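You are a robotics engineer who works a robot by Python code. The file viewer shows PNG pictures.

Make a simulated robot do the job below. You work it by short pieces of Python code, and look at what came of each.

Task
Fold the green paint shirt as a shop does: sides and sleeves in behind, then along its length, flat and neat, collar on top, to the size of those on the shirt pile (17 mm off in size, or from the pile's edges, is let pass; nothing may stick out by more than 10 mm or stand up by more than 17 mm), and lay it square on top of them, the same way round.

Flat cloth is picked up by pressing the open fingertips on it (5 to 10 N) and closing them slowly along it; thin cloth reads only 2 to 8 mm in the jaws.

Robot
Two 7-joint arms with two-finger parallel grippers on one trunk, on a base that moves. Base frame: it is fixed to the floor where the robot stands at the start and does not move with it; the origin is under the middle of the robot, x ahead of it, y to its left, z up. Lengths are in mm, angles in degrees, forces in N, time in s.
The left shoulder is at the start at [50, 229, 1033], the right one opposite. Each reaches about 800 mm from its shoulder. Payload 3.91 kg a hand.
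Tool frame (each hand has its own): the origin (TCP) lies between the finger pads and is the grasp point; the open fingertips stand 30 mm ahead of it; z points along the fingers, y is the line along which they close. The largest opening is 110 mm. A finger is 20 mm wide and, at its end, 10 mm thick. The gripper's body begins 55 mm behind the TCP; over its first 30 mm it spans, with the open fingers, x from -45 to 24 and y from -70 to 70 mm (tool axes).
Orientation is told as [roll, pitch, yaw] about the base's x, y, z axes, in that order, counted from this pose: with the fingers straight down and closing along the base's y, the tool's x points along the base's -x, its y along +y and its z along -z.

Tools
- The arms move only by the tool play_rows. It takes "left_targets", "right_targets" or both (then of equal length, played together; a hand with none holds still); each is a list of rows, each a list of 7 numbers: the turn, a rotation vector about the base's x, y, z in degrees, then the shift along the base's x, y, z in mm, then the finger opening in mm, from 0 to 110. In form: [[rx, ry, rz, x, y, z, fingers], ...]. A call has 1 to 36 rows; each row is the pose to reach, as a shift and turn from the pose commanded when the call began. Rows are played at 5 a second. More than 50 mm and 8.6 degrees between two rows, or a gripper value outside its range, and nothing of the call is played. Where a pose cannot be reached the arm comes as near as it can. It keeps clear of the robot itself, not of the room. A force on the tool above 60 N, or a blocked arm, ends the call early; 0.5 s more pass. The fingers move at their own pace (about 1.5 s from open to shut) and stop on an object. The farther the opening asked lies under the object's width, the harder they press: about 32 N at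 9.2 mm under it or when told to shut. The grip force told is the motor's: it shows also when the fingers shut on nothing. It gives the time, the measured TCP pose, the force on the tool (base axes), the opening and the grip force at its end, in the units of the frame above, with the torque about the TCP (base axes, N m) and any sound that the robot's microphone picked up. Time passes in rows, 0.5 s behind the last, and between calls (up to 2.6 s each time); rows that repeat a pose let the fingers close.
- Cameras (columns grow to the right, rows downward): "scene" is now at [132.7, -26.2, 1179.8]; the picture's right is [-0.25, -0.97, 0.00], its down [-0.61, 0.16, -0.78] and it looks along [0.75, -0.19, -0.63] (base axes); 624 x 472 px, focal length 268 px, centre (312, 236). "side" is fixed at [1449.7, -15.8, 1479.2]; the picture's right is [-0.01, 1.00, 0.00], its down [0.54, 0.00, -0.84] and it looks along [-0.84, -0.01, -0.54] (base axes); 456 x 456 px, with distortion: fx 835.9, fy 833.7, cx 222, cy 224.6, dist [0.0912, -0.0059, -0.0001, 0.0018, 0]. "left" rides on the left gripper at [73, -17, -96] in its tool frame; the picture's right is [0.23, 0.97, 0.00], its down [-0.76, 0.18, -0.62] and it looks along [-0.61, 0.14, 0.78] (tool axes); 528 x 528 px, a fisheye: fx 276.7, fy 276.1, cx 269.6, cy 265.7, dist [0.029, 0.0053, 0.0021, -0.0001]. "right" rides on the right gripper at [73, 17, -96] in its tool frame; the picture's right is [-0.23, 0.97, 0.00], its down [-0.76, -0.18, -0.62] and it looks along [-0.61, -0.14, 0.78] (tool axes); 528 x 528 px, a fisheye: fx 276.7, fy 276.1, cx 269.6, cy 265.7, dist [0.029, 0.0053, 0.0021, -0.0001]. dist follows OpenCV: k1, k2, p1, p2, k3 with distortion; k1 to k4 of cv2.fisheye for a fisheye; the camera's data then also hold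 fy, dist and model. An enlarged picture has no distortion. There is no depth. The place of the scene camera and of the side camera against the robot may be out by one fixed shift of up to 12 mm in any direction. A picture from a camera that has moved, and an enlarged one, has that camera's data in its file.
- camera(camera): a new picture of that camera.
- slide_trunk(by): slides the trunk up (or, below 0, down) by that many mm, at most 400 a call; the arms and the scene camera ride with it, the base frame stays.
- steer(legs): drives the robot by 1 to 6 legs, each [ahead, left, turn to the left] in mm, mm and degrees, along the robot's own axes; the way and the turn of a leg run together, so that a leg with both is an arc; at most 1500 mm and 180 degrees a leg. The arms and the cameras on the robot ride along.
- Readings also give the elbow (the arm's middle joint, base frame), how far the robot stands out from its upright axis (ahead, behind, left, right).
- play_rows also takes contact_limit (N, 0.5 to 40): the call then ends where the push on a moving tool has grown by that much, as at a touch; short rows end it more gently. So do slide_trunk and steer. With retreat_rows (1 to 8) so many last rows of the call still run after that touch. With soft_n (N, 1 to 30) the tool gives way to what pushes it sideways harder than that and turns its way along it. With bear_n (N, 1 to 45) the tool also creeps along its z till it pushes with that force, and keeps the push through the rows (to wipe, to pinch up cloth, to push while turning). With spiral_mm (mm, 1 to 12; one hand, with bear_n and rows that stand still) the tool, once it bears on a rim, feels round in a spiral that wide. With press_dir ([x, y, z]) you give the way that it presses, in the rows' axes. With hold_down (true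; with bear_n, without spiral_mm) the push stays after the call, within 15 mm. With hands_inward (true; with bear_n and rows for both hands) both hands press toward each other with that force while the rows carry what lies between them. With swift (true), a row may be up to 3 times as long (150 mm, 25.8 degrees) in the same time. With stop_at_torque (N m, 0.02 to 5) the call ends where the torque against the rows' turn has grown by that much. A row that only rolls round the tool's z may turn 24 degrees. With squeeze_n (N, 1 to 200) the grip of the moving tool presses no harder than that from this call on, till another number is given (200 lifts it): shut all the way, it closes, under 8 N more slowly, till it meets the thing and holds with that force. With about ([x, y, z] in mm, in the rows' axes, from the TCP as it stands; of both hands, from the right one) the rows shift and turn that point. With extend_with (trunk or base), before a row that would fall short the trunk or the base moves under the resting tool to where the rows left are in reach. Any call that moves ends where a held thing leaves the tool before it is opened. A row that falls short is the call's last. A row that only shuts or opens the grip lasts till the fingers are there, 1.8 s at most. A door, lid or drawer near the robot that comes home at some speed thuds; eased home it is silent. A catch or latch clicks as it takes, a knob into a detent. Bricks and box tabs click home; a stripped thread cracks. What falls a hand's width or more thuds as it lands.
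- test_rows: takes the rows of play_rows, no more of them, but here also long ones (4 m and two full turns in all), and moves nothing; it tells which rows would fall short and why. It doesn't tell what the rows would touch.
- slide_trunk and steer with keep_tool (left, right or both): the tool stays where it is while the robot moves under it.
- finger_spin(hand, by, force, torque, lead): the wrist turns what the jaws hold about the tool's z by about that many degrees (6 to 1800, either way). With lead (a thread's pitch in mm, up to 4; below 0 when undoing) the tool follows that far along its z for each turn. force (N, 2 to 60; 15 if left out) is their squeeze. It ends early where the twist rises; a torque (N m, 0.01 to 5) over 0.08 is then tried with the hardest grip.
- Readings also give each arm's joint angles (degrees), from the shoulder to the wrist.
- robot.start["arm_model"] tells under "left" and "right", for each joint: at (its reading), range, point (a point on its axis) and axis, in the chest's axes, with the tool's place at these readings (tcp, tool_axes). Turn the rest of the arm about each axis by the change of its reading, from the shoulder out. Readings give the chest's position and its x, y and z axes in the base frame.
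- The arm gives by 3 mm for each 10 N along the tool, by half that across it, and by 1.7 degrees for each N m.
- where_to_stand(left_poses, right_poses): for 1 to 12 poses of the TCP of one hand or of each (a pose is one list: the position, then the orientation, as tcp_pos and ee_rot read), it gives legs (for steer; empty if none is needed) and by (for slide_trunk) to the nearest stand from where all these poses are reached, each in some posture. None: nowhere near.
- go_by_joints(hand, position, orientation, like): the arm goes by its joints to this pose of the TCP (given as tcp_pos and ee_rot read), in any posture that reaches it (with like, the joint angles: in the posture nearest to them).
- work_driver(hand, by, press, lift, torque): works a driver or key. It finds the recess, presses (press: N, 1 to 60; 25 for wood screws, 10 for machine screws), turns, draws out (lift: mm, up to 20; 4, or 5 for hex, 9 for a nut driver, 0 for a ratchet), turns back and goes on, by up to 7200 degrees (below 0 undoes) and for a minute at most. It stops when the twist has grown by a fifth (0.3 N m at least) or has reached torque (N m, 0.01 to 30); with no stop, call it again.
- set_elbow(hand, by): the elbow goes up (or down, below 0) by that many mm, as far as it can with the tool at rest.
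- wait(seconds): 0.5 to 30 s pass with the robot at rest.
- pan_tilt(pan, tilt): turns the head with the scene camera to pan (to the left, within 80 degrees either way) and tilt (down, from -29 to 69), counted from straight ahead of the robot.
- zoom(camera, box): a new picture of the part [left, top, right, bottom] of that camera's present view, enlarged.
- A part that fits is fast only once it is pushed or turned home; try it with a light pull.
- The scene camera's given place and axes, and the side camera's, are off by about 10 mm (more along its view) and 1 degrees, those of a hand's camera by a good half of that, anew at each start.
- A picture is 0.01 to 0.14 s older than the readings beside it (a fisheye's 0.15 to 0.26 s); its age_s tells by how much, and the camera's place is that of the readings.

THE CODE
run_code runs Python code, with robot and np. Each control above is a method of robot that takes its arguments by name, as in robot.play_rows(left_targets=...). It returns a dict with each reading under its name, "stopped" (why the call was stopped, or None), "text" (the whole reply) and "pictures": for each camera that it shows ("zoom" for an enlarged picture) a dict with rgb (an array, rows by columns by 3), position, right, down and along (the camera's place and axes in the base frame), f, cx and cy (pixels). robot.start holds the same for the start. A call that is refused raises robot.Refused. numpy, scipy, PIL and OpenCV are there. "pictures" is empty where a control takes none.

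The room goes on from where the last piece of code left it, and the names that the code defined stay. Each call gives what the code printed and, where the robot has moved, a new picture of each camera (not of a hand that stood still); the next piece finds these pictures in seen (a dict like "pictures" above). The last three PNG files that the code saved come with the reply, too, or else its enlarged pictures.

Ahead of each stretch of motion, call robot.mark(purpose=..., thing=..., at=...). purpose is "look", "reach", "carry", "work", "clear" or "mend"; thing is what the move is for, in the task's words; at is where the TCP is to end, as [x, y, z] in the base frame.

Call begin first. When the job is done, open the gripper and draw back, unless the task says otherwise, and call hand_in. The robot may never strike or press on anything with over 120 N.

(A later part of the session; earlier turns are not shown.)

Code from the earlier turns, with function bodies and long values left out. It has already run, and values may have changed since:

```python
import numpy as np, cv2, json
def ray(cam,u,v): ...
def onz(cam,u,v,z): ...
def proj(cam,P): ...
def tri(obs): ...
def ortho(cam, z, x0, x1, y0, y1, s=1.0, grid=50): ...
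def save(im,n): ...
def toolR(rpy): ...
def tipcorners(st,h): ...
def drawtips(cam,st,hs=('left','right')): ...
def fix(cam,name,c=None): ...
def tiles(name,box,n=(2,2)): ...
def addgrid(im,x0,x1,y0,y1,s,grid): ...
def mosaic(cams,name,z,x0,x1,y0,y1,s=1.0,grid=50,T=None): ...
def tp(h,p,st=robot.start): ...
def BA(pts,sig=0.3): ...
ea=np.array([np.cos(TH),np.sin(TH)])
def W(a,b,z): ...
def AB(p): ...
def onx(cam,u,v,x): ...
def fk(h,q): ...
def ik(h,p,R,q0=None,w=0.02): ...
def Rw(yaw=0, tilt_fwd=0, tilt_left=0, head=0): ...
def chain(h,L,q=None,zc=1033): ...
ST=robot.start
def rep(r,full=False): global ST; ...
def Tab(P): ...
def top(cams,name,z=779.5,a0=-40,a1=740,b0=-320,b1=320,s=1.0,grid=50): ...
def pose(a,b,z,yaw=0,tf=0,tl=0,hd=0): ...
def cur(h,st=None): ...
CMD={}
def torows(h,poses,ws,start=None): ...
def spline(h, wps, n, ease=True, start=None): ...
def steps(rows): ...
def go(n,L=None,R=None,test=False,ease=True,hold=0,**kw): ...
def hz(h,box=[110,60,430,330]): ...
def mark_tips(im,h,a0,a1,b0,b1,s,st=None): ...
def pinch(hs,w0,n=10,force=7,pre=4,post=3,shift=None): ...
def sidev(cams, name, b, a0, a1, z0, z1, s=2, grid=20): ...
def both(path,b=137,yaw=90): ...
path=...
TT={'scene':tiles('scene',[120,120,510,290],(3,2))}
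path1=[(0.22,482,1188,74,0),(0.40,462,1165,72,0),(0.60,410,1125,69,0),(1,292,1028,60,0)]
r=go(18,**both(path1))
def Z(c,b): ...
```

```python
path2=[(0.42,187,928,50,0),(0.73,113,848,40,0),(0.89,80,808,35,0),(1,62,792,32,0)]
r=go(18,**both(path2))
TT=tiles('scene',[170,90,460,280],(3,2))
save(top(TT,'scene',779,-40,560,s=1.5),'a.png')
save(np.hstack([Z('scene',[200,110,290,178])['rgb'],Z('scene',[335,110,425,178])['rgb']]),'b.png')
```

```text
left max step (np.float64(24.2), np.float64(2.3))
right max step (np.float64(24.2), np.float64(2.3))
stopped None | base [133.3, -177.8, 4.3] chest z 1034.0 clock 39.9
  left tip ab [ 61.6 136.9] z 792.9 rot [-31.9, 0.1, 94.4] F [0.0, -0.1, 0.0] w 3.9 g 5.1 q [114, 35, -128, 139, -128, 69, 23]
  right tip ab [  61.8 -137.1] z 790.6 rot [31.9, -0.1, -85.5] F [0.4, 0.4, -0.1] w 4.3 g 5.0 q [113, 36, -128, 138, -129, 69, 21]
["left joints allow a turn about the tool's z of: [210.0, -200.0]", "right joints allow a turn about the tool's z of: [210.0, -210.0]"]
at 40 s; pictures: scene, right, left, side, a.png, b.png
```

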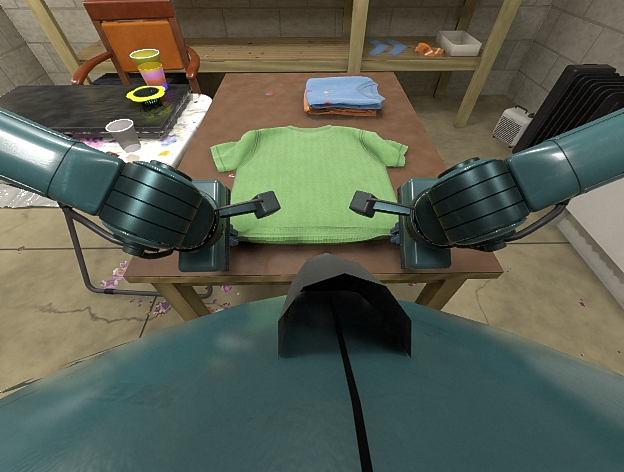

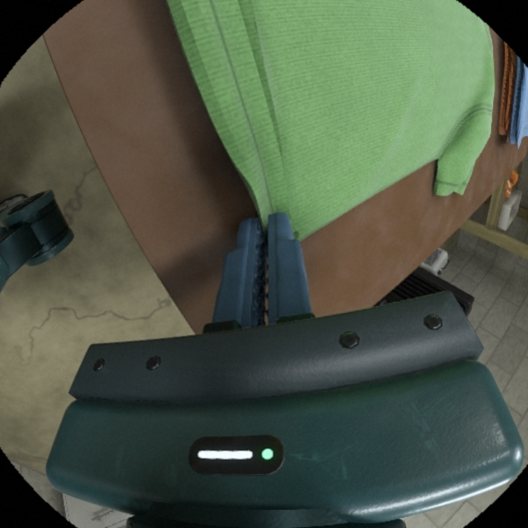

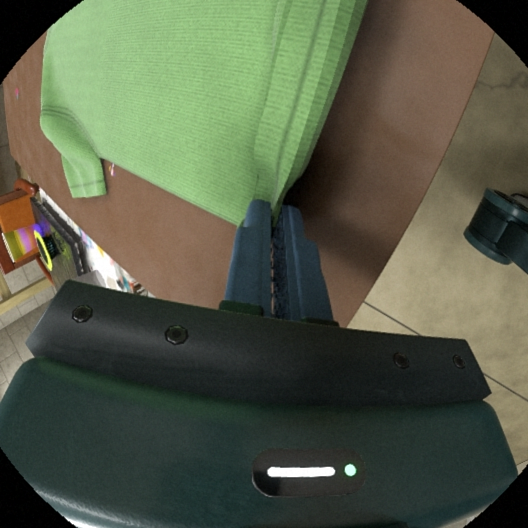

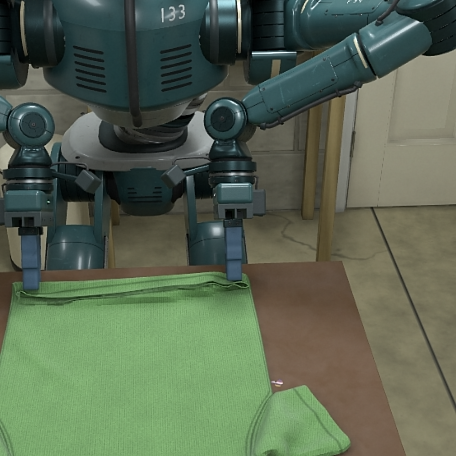

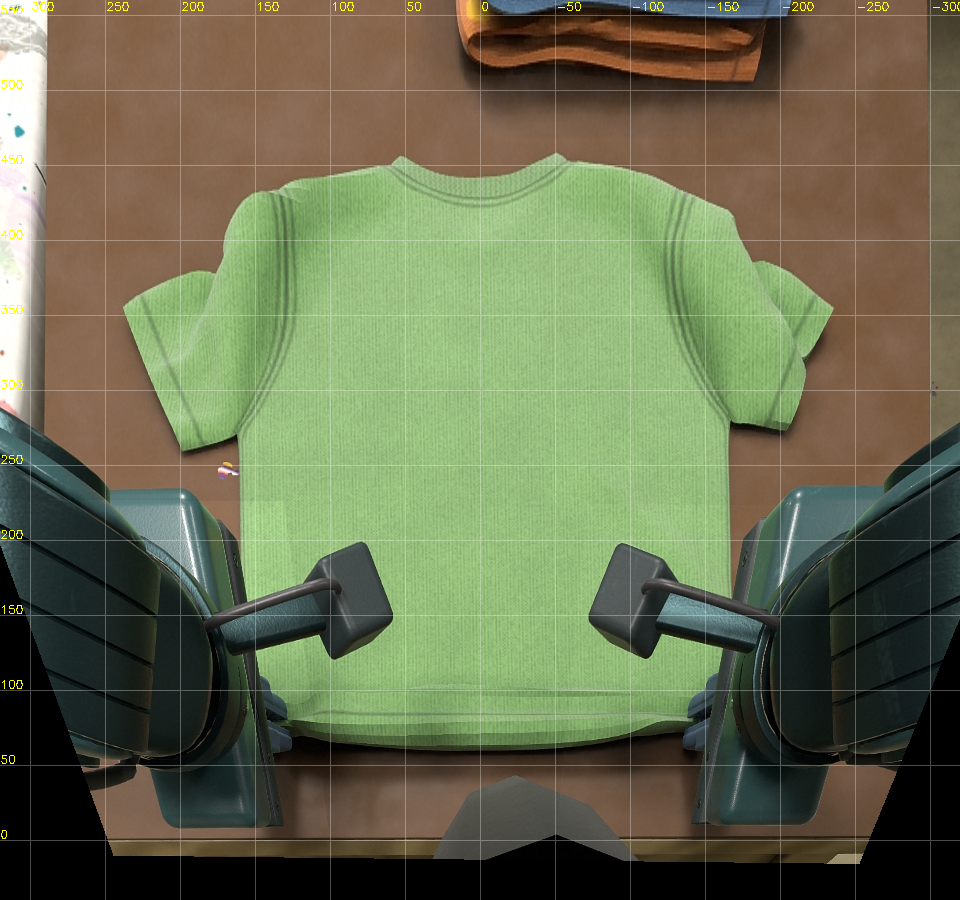

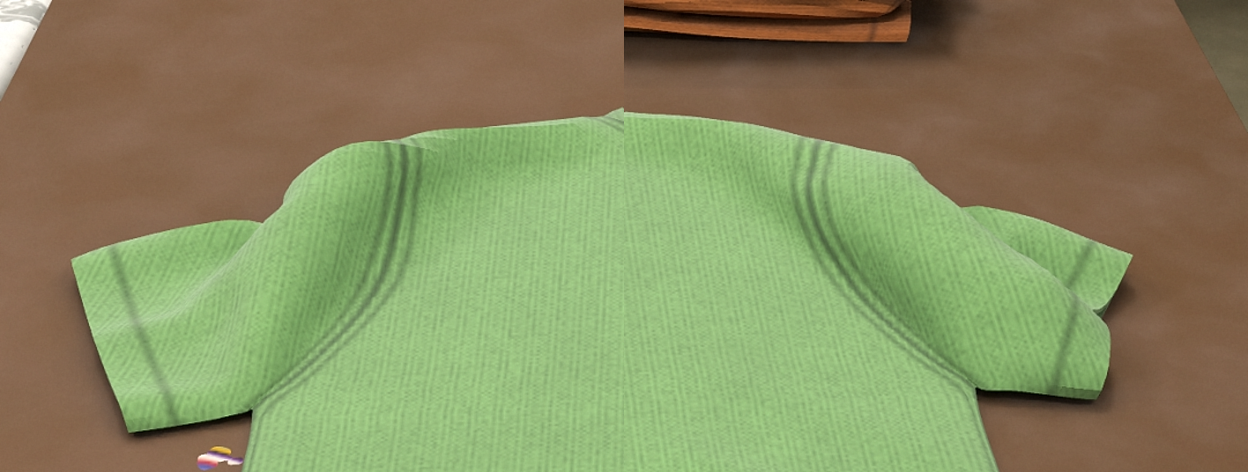

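```python
save(Z('side',[0,240,270,330])['rgb'],'c.png')
robot.mark(purpose='clear',thing='green paint shirt (hem)',at=W(10,0,880).tolist())
# lower finger stays put while the upper one opens, then back and up along the fingers
c32,s32=np.cos(np.radians(32)),np.sin(np.radians(32))
rel=[(0.55,62+20*c32,792+20*s32,32,44),(0.8,50,825,28,50),(1,40,865,20,50)]
r=go(11,**both(rel),ease=False)
TT=tiles('scene',[170,90,460,280],(3,2))
save(top(TT,'scene',779,-40,560,s=1.5),'a.png')
save(np.hstack([Z('side',[0,240,140,330])['rgb'],Z('side',[130,240,270,330])['rgb']]),'b.png')
```

```text
left max step (np.float64(22.0), np.float64(3.6))
right max step (np.float64(22.0), np.float64(3.6))
stopped None | base [133.3, -177.8, 4.3] chest z 1034.3 clock 43.0
  left tip ab [ 40.4 137.3] z 866.2 rot [-19.9, 0.2, 94.5] F [0.0, -0.2, 0.0] w 50.3 g 0.0 q [127, 40, -119, 135, -93, 68, 3]
  right tip ab [  40.2 -136.7] z 863.9 rot [19.9, -0.1, -85.7] F [0.1, 0.1, -0.3] w 50.7 g 0.1 q [126, 41, -118, 135, -94, 69, 2]
["left joints allow a turn about the tool's z of: [170.0, -170.0]", "right joints allow a turn about the tool's z of: [170.0, -170.0]"]
at 43 s; pictures: scene, right, left, side, c.png, a.png, b.png
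```

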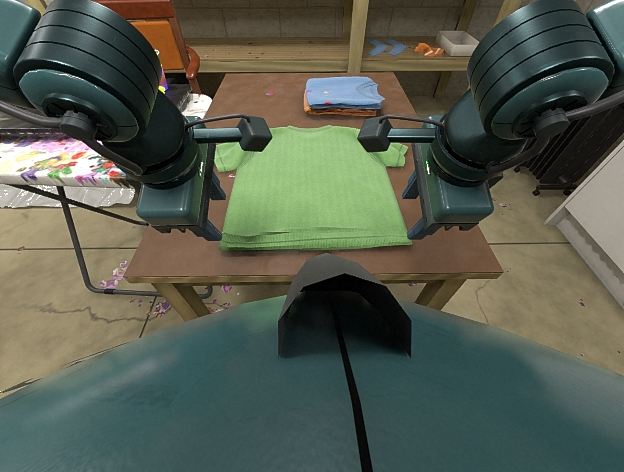

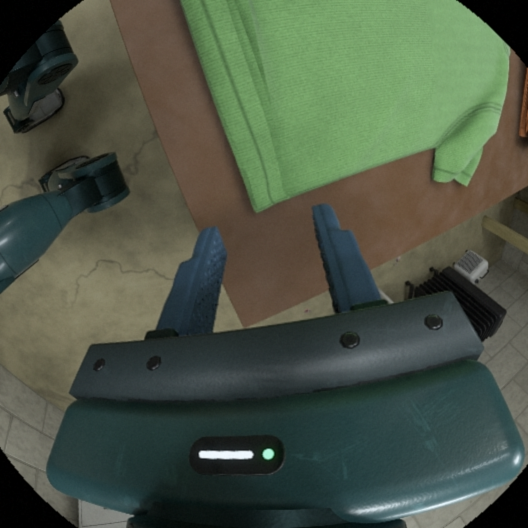

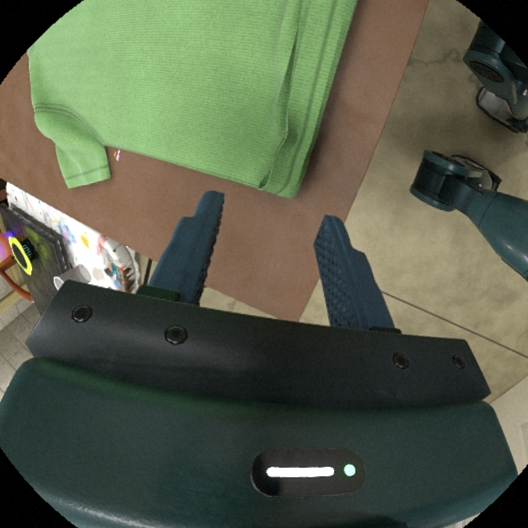

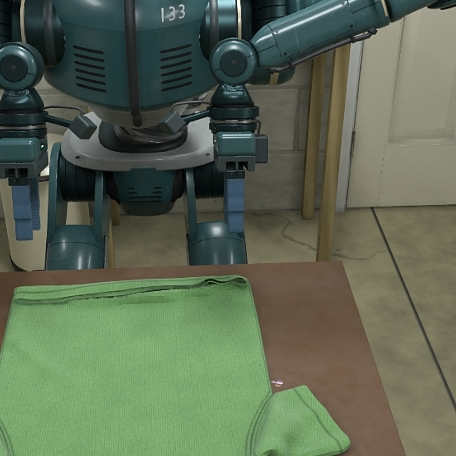

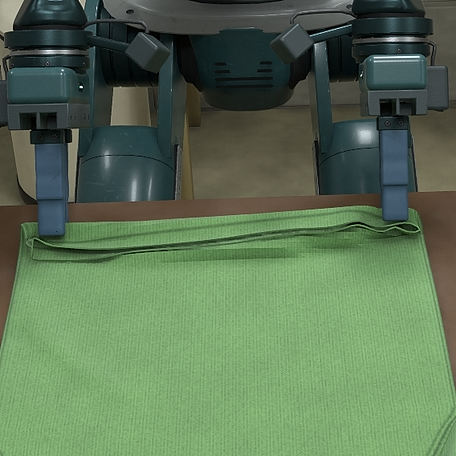

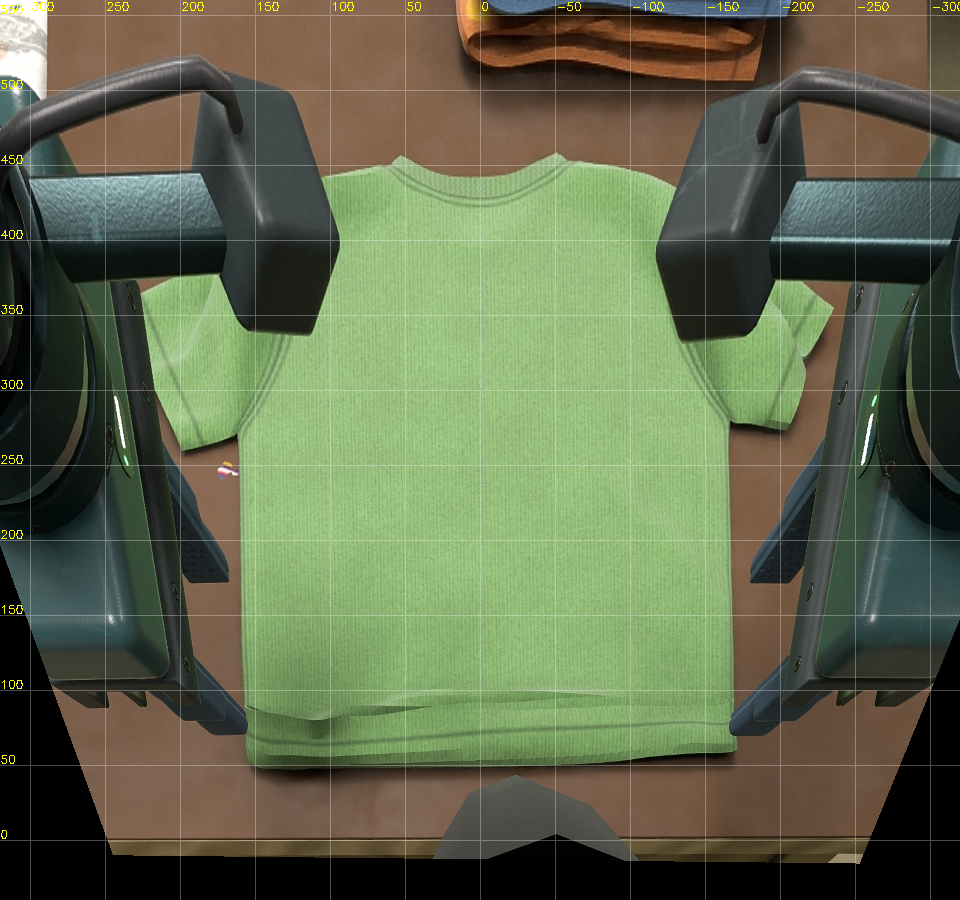

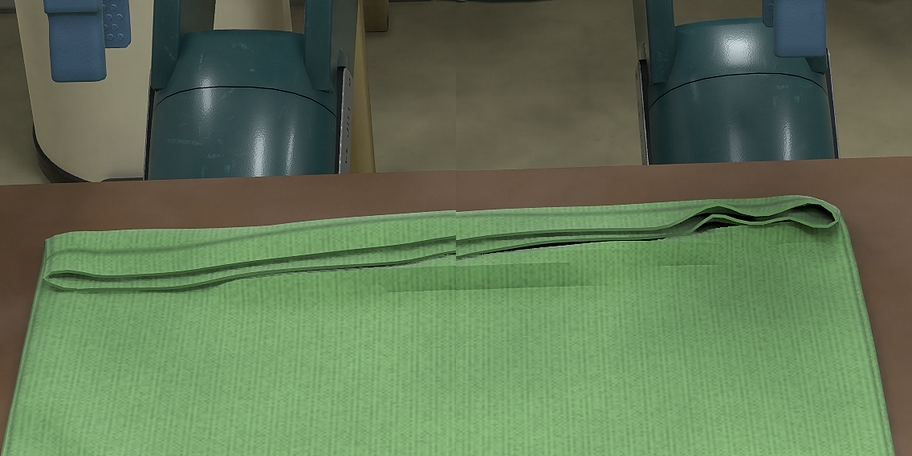

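```python
save(np.hstack([Z('left',[220,0,380,210])['rgb'],Z('right',[160,0,320,220])['rgb']]),'a.png')
save(np.vstack([np.hstack([Z('scene',[212,215,318,262])['rgb'][90:400],Z('scene',[312,215,418,262])['rgb'][90:400]])]),'b.png')
save(np.hstack([Z('side',[10,262,86,322])['rgb'],Z('side',[90,262,166,322])['rgb'],Z('side',[180,256,256,316])['rgb']]),'c.png')
```

```text
at 43 s; pictures: a.png, b.png, c.png
```

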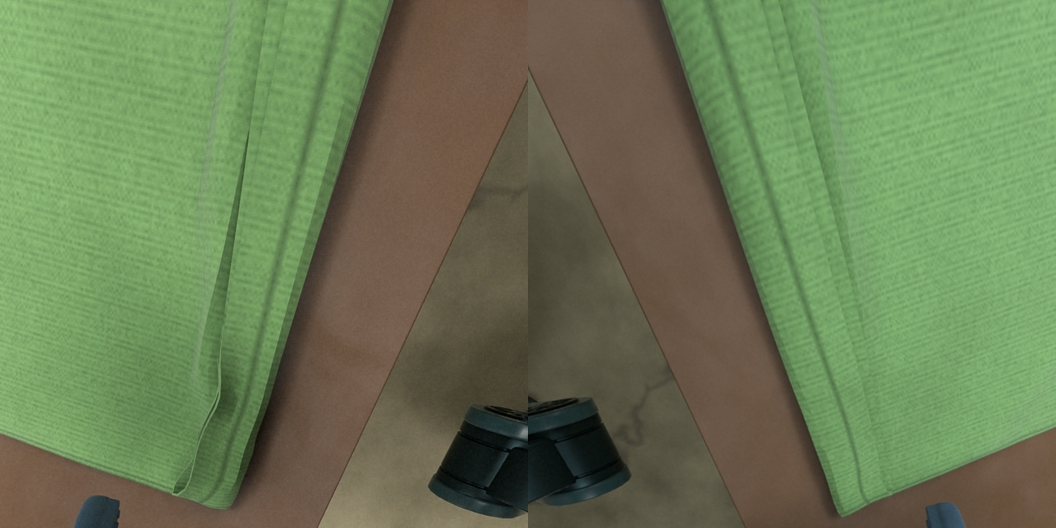

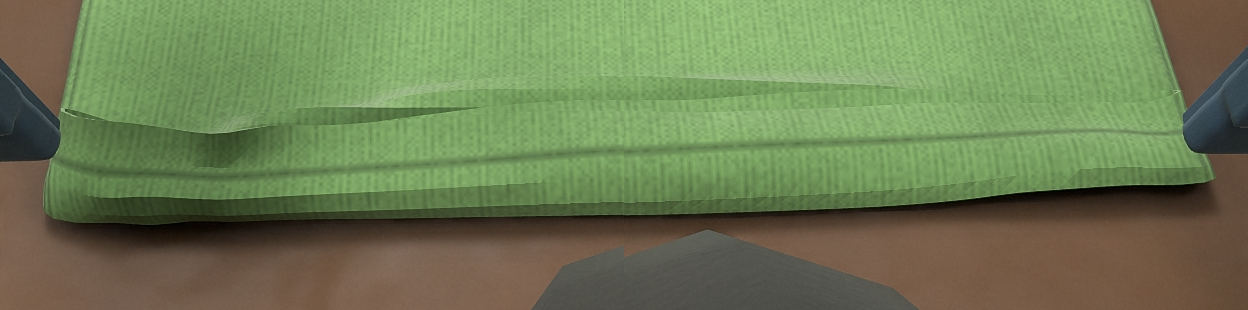

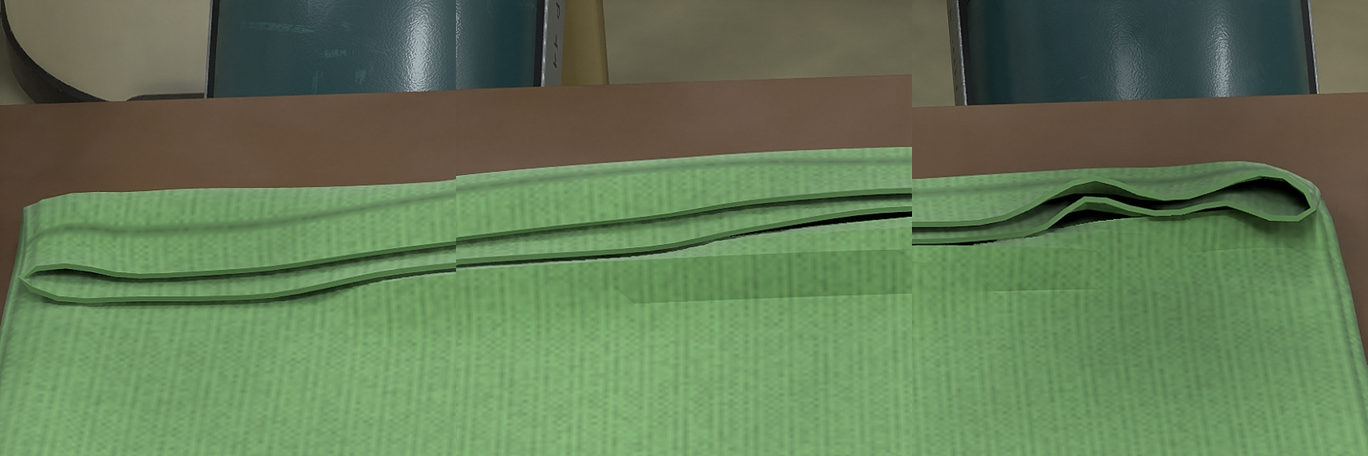

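```python
robot.mark(purpose='mend',thing='green paint shirt (brush the turned-back hem open)',at=W(0,0,811).tolist())
Lw=[(0.85,pose(118,88,815,0,0),92),(1,pose(120,88,787,0,0),92)];Rr=[(0.85,pose(118,-88,813,0,0),92),(1,pose(120,-88,785,0,0),92)]
go(17,L=Lw,R=Rr,test=True)
r=go(17,L=Lw,R=Rr)
def bear(hs,force,n=5,w=None,**kw):
    args={h+'_targets':[[0,0,0,0,0,0,float(w[h] if isinstance(w,dict) else w)]]*n for h in hs}
    r=robot.play_rows(**args,bear_n=force,**kw)
    for h in hs: CMD.pop(h,None)
    rep(r);return r
r=bear(['left','right'],3.5,6,92)
```

```text
left max step (np.float64(10.6), np.float64(8.2))
right max step (np.float64(10.6), np.float64(8.2))
every row is in reach
left max step (np.float64(10.6), np.float64(8.2))
right max step (np.float64(10.6), np.float64(8.2))
stopped None | base [133.3, -177.8, 4.3] chest z 1033.5 clock 46.7
  left tip ab [119.8  87.7] z 786.2 rot [0.1, -0.1, 4.5] F [0.0, -0.1, 0.3] w 90.9 g 0.1 q [106, 25, -115, 98, -78, 70, -111]
  right tip ab [119.7 -88.1] z 784.7 rot [-0.1, 0.1, 4.3] F [0.5, 0.1, 0.4] w 93.2 g 0.0 q [105, 25, -114, 98, -78, 71, -112]
["left joints allow a turn about the tool's z of: [60.0, -300.0]", "right joints allow a turn about the tool's z of: [300.0, -60.0]"]
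stopped None | base [133.3, -177.8, 4.3] chest z 1033.5 clock 48.4
  left tip ab [120.1  88. ] z 779.6 rot [0.1, -0.2, 4.5] F [-0.1, -0.3, 1.1] w 90.9 g 0.1 q [105, 25, -116, 98, -79, 70, -111]
  right tip ab [119.6 -88.3] z 777.9 rot [-0.1, 0.0, 4.3] F [0.3, 0.0, 2.0] w 92.0 g 0.1 q [104, 25, -115, 98, -79, 70, -112]
at 48 s; pictures: scene, right, left, side
```

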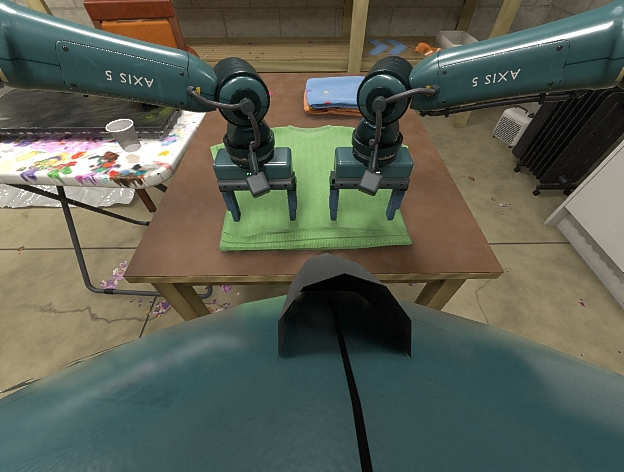

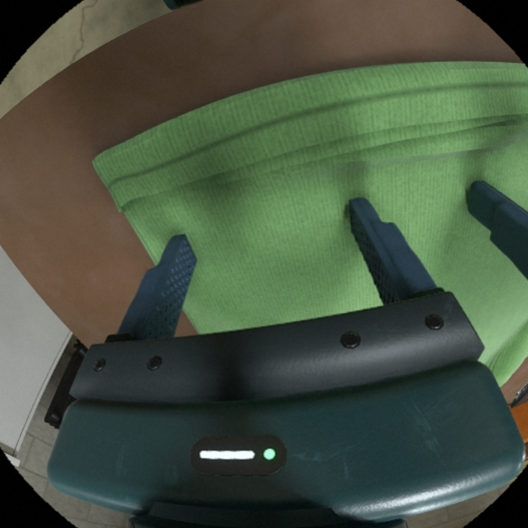

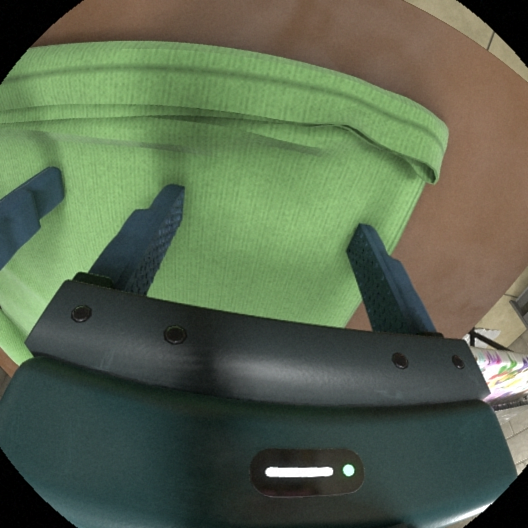

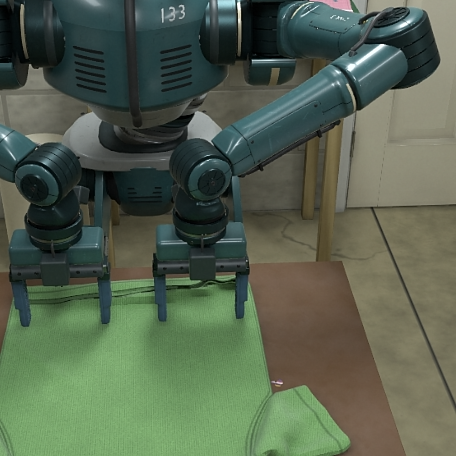

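```python
ZC_={'left':779.7,'right':778.0}
Lw=[(0.15,pose(116,88,781.7),92),(1,pose(62,88,781.7),92)];Rr=[(0.15,pose(116,-88,780.2),92),(1,pose(62,-88,780.2),92)]
r=go(10,L=Lw,R=Rr,ease=False)
save(np.hstack([Z('right',[60,40,440,330])['rgb'],Z('left',[100,20,480,310])['rgb']]),'a.png')
save(Z('side',[0,230,280,370])['rgb'],'b.png')
```

```text
left max step (np.float64(9.0), np.float64(0.2))
right max step (np.float64(9.3), np.float64(0.1))
stopped None | base [133.3, -177.8, 4.3] chest z 1033.5 clock 50.9
  left tip ab [61.5 87.5] z 780.8 rot [0.1, 0.3, 4.5] F [0.1, 0.2, 0.1] w 90.9 g 0.0 q [107, 28, -116, 112, -81, 69, -101]
  right tip ab [ 61.7 -88.2] z 779.7 rot [0.0, 0.0, 4.3] F [0.6, -0.1, 0.7] w 92.0 g 0.1 q [106, 28, -115, 112, -82, 69, -102]
["left joints allow a turn about the tool's z of: [70.0, -290.0]", "right joints allow a turn about the tool's z of: [290.0, -70.0]"]
at 51 s; pictures: scene, right, left, side, a.png, b.png
```

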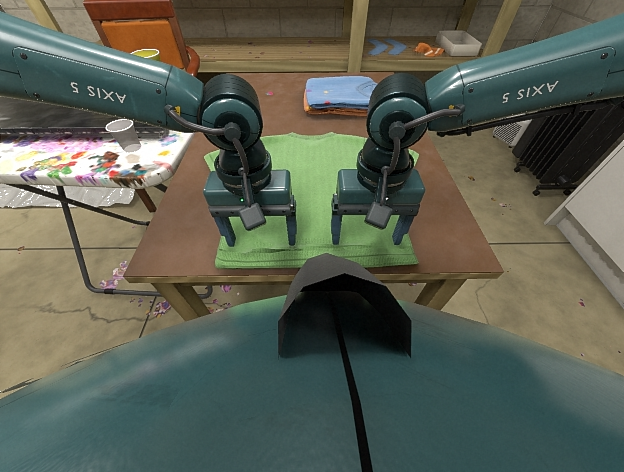

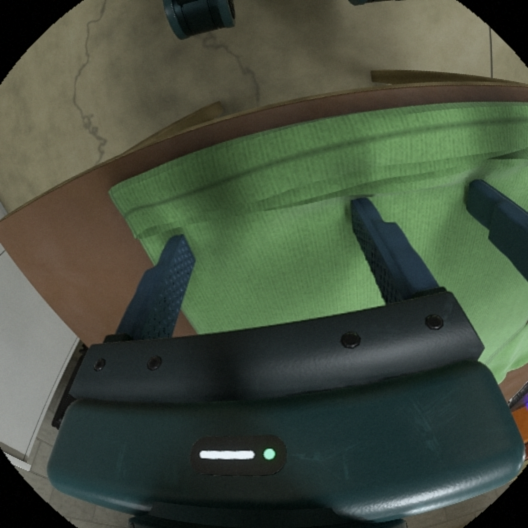

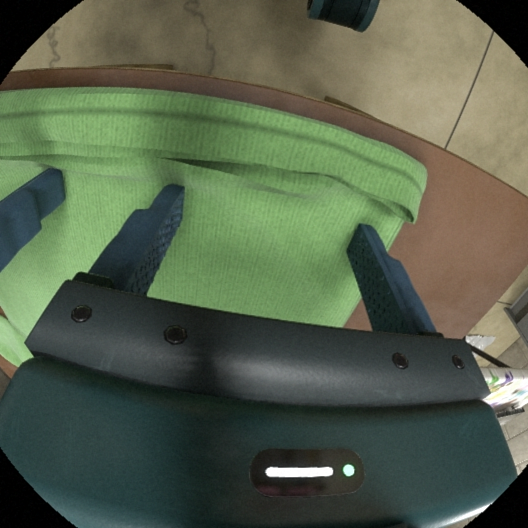

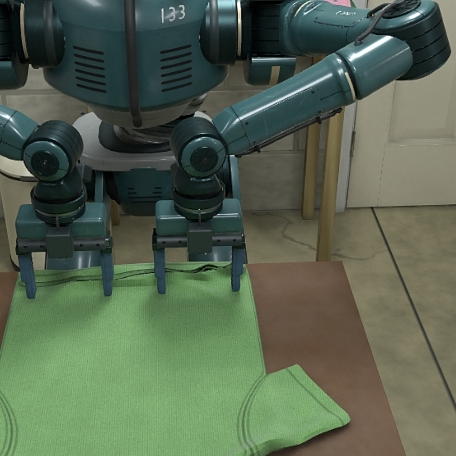

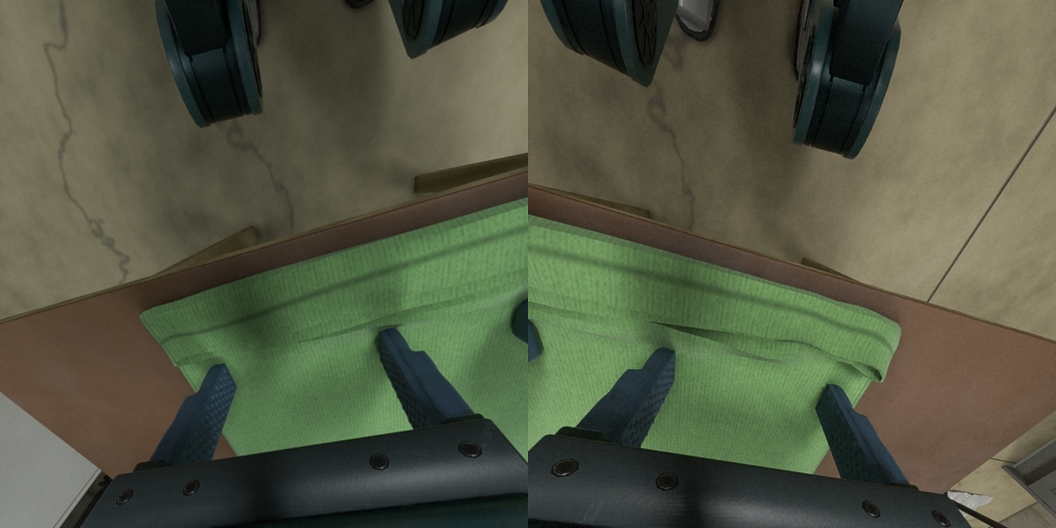

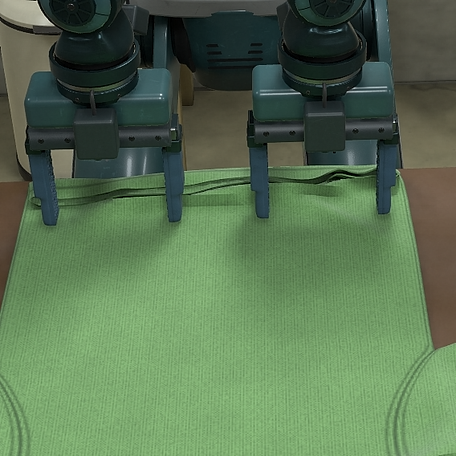

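```python
Lw=[(1,pose(10,88,781.7),92)];Rr=[(1,pose(10,-88,780.2),92)]
r=go(8,L=Lw,R=Rr,ease=False)
save(np.hstack([Z('right',[60,60,440,350])['rgb'],Z('left',[100,40,480,330])['rgb']]),'a.png')
save(Z('side',[0,200,400,456])['rgb'],'b.png')
save(Z('scene',[190,120,440,310])['rgb'],'c.png')
```

```text
left max step (np.float64(6.5), np.float64(0.0))
right max step (np.float64(6.5), np.float64(0.0))
stopped None | base [133.3, -177.8, 4.3] chest z 1033.5 clock 53.2
  left tip ab [10.2 87.6] z 781.0 rot [0.1, 0.3, 4.5] F [0.0, 0.4, 0.0] w 90.9 g 0.1 q [109, 29, -117, 122, -84, 67, -91]
  right tip ab [ 10.3 -88.3] z 779.9 rot [0.2, 0.1, 4.3] F [0.3, -0.1, 0.5] w 92.0 g 0.0 q [108, 30, -116, 122, -85, 68, -92]
["left joints allow a turn about the tool's z of: [80.0, -280.0]", "right joints allow a turn about the tool's z of: [280.0, -80.0]"]
at 54 s; pictures: scene, right, left, side, a.png, b.png, c.png
```

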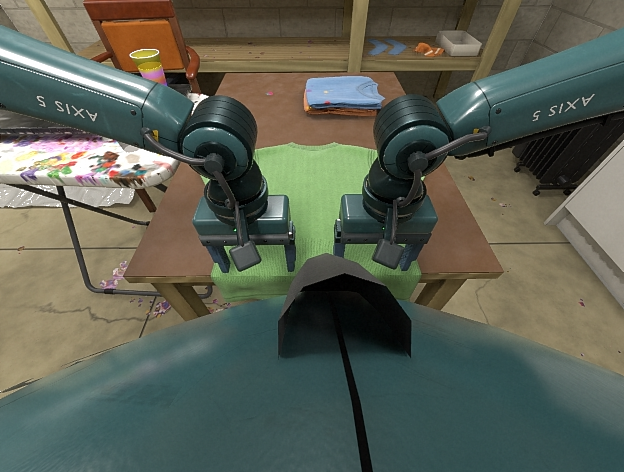

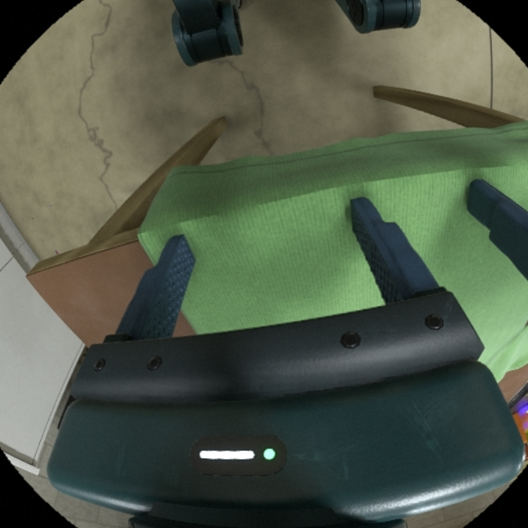

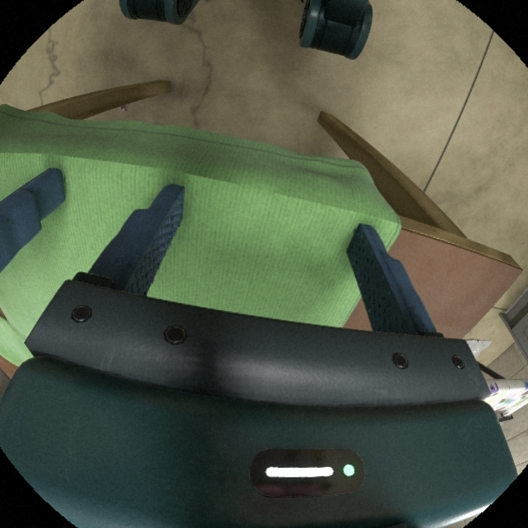

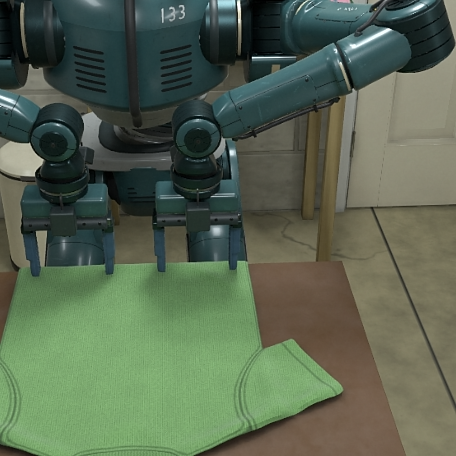

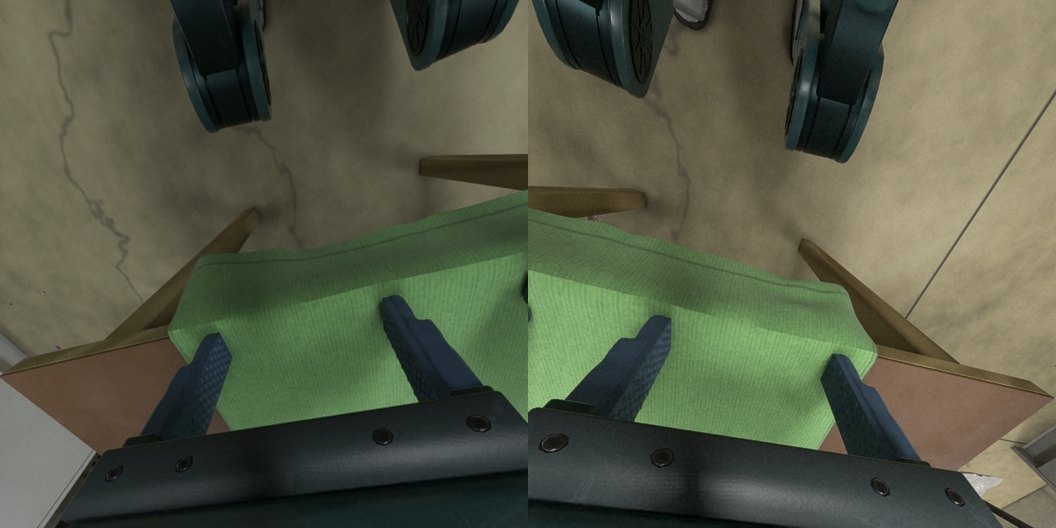

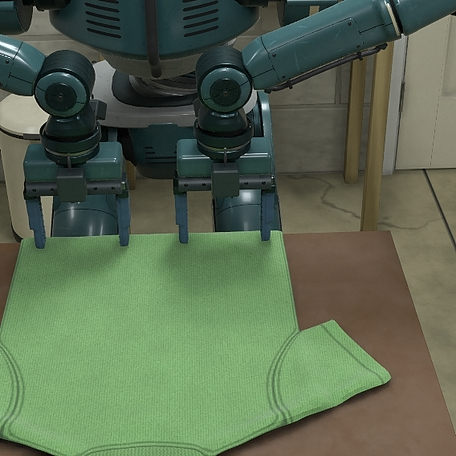

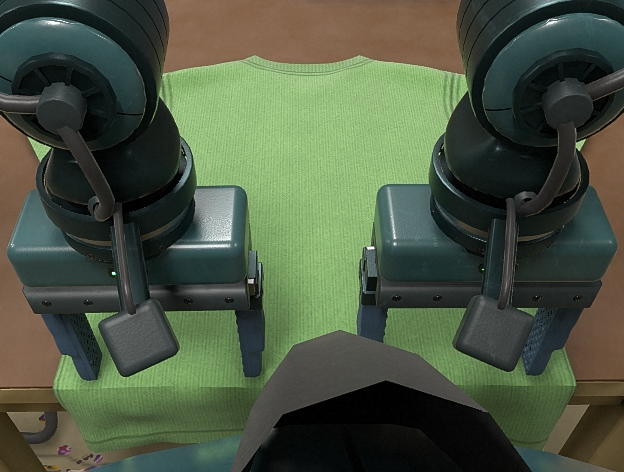

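```python
ts=tiles('side',[0,250,380,456],(2,1))
save(top(ts,'side',779,-20,400,-160,300,2),'a.png')
def chain2(h,L,standoff=334,b0=5,q=None,zc=1033):
    q=np.array(ST[h+'_joint angles']) if q is None else q
    for (a,b,z,yaw,tf,tl) in L:
        R=Rw(yaw,tf,tl);p=np.array([a+standoff,b-b0,z-zc])-30*R[:,2]
        q,e=ik(h,p,R,q);print(h,(a,b,z,yaw,tf,tl),q.round().astype(int).tolist(),'err',round(e,1),'elbow',fk(h,q)[2][3].round().tolist())
    return q
for so,tf in((334,35),(290,22)):
    print('standoff',so)
    chain2('left',[(400,105,778,0,tf,0),(340,230,778,0,tf,0),(340,94,880,0,tf,0),(340,-28,786,0,tf,0)],so)
    chain2('right',[(35,145,778,0,0,0),(35,94,805,0,0,10),(35,60,786,0,0,25)],so)
```

```text
standoff 334
left (400, 105, 778, 0, 35, 0) [93, 7, -119, 46, -94, 46, -131] err 0.0 elbow [360.0, 248.0, 9.0]
left (340, 230, 778, 0, 35, 0) [102, 32, -124, 77, -105, 41, -122] err 0.0 elbow [318.0, 379.0, 44.0]
left (340, 94, 880, 0, 35, 0) [109, 16, -118, 72, -96, 55, -118] err 0.0 elbow [339.0, 296.0, 91.0]
left (340, -28, 786, 0, 35, 0) [96, -6, -119, 52, -100, 53, -112] err 0.0 elbow [356.0, 180.0, 23.0]
right (35, 145, 778, 0, 0, 0) [100, -12, -107, 81, -76, 73, -91] err 0.0 elbow [346.0, -148.0, 48.0]
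right (35, 94, 805, 0, 0, 10) [103, 6, -105, 100, -80, 65, -89] err 0.0 elbow [354.0, -240.0, 62.0]
right (35, 60, 786, 0, 0, 25) [97, 22, -106, 112, -89, 50, -91] err 0.0 elbow [343.0, -328.0, 28.0]
standoff 290
left (400, 105, 778, 0, 22, 0) [94, 8, -114, 47, -85, 59, -138] err 0.0 elbow [359.0, 256.0, 16.0]
left (340, 230, 778, 0, 22, 0) [102, 34, -119, 78, -92, 54, -133] err 0.0 elbow [313.0, 388.0, 44.0]
left (340, 94, 880, 0, 22, 0) [109, 17, -113, 71, -85, 67, -126] err 0.0 elbow [338.0, 301.0, 92.0]
left (340, -28, 786, 0, 22, 0) [97, -4, -115, 53, -88, 62, -120] err 0.0 elbow [356.0, 187.0, 30.0]
right (35, 145, 778, 0, 0, 0) [102, -12, -107, 89, -77, 71, -82] err 0.0 elbow [344.0, -146.0, 57.0]
right (35, 94, 805, 0, 0, 10) [104, 5, -105, 108, -82, 63, -80] err 0.0 elbow [352.0, -237.0, 71.0]
right (35, 60, 786, 0, 0, 25) [98, 22, -107, 120, -95, 49, -80] err 0.0 elbow [343.0, -326.0, 36.0]
at 56 s; pictures: a.png
```

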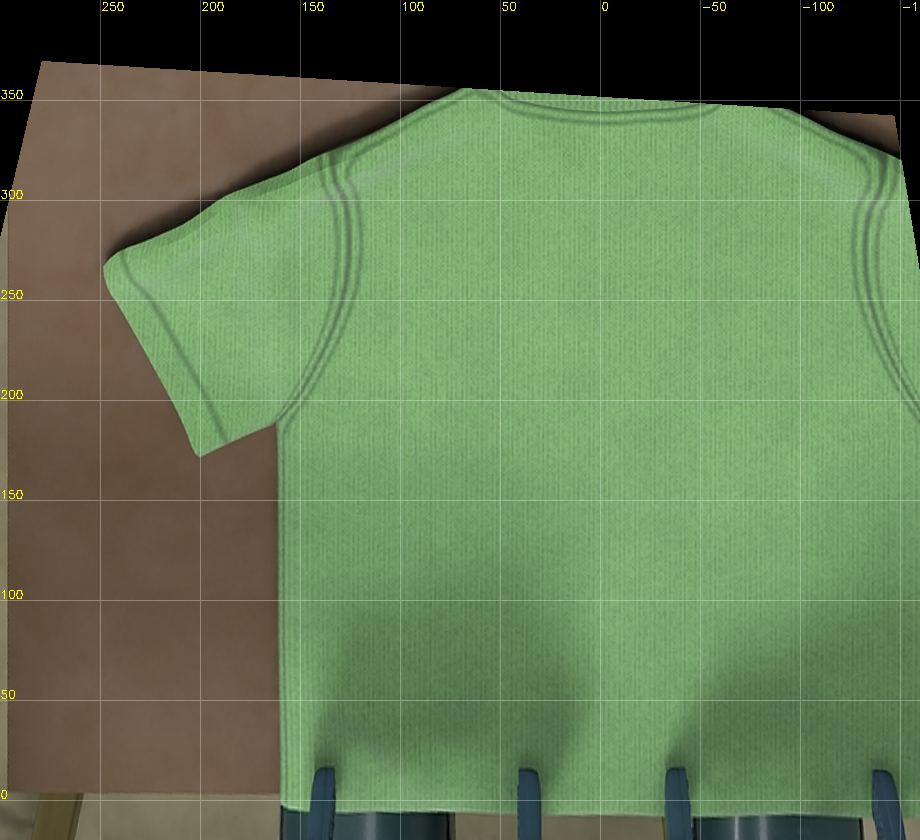

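```python
robot.mark(purpose='mend',thing='green paint shirt (slide it back onto the table)',at=W(363,0,810).tolist())
Lw=[(0.22,pose(30,92,825,0,4),85),(0.75,pose(260,105,835,0,26),60),(1,pose(298,105,794,0,28),60)]
Rr=[(0.22,pose(30,-92,824,0,4),85),(0.75,pose(260,-105,834,0,26),60),(1,pose(298,-105,792.5,0,28),60)]
r=go(14,L=Lw,R=Rr)
ims=[top([Z('left',[60,0,500,330])],'left',779,150,400,0,300,2),top([Z('right',[30,0,470,330])],'right',779,150,400,-300,0,2)]
save(np.hstack(ims),'a.png')
```

```text
left max step (np.float64(48.4), np.float64(3.8))
right max step (np.float64(48.4), np.float64(3.8))
stopped None | base [133.3, -177.8, 4.3] chest z 1033.1 clock 59.1
  left tip ab [298.1 104.6] z 792.8 rot [0.0, -27.6, 4.3] F [-0.4, 0.3, 0.2] w 59.7 g 0.0 q [102, 20, -118, 78, -100, 55, -115]
  right tip ab [ 298.  -105.2] z 791.5 rot [-0.1, -27.8, 4.8] F [0.2, 0.1, -0.3] w 59.7 g 0.1 q [101, 20, -116, 78, -101, 56, -116]
["left joints allow a turn about the tool's z of: [50.0, -290.0]", "right joints allow a turn about the tool's z of: [320.0, -50.0]"]
at 59 s; pictures: scene, right, left, side, a.png
```

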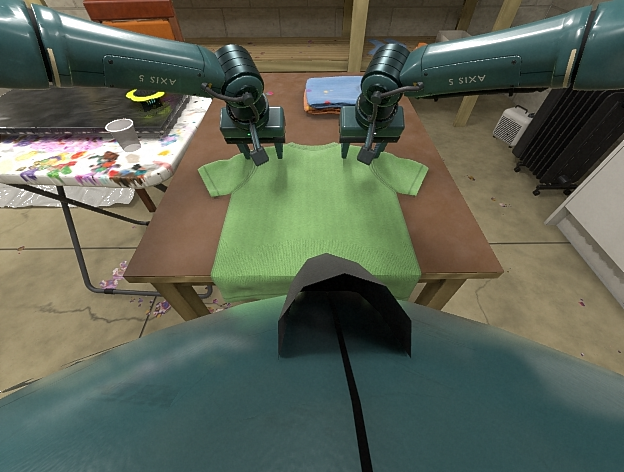

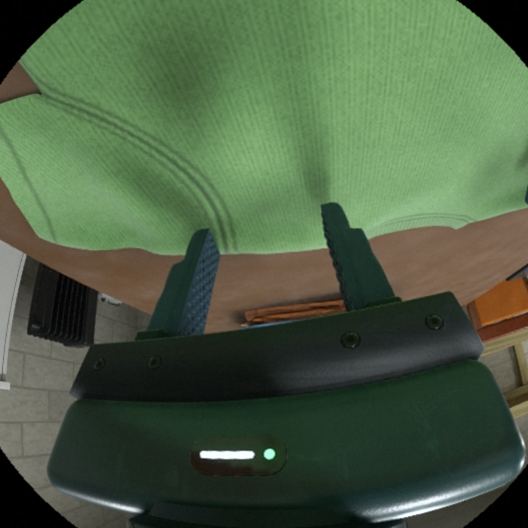

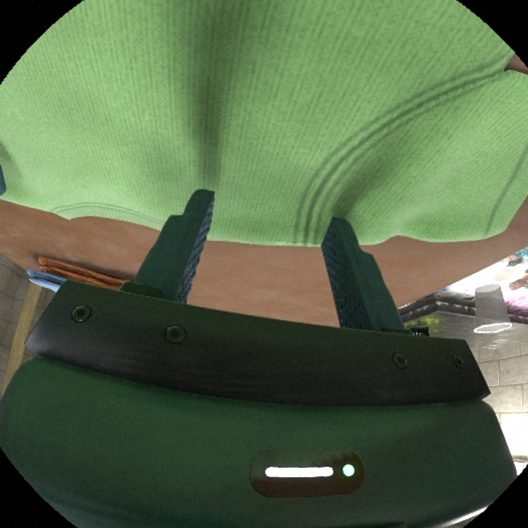

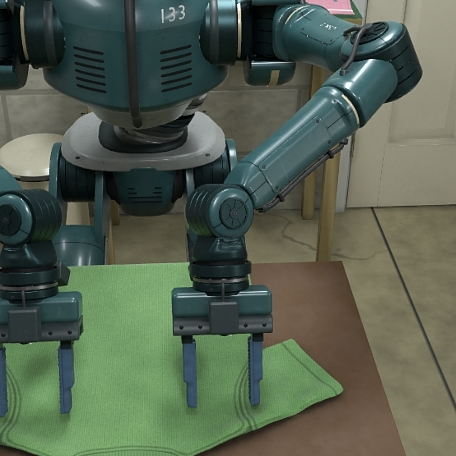

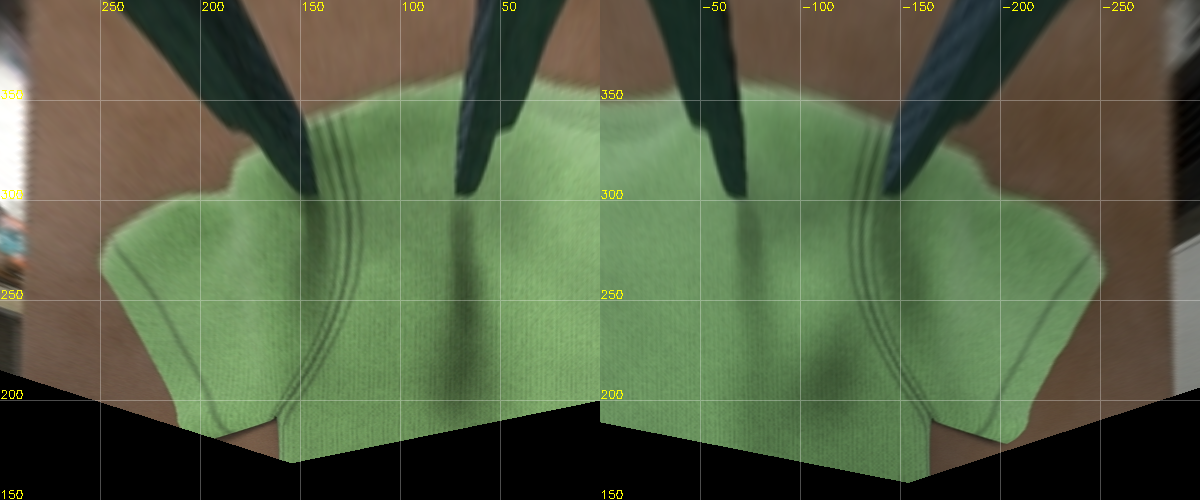

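```python
u=np.concatenate([np.zeros(6),(1-np.cos(np.pi*np.arange(1,11)/10))/2])
rows=[[0,0,0,float(ea[0]*80*k),float(ea[1]*80*k),0,60] for k in u]
r=robot.play_rows(left_targets=rows,right_targets=rows,bear_n=3.5,press_dir=[0,0,-1]);CMD.clear();rep(r)
TT=tiles('scene',[170,100,460,290],(3,2))
save(top(TT,'scene',779,-40,500,s=1.6),'a.png')
ims=[top([Z('left',[60,0,528,330])],'left',779,230,480,0,300,2),top([Z('right',[0,0,470,330])],'right',779,230,480,-300,0,2)]
save(np.hstack(ims),'b.png')
```

```text
stopped None | base [133.3, -177.8, 4.3] chest z 1033.2 clock 62.9
  left tip ab [377.  104.9] z 782.4 rot [-0.1, -27.7, 4.3] F [-0.9, -0.2, 2.9] w 59.7 g 0.1 q [93, 9, -113, 47, -91, 54, -137]
  right tip ab [ 377.8 -105.1] z 781.0 rot [-0.3, -28.0, 4.9] F [-1.4, -0.2, 4.3] w 59.7 g 0.0 q [92, 8, -111, 46, -92, 55, -138]
at 63 s; pictures: scene, right, left, side, a.png, b.png
```

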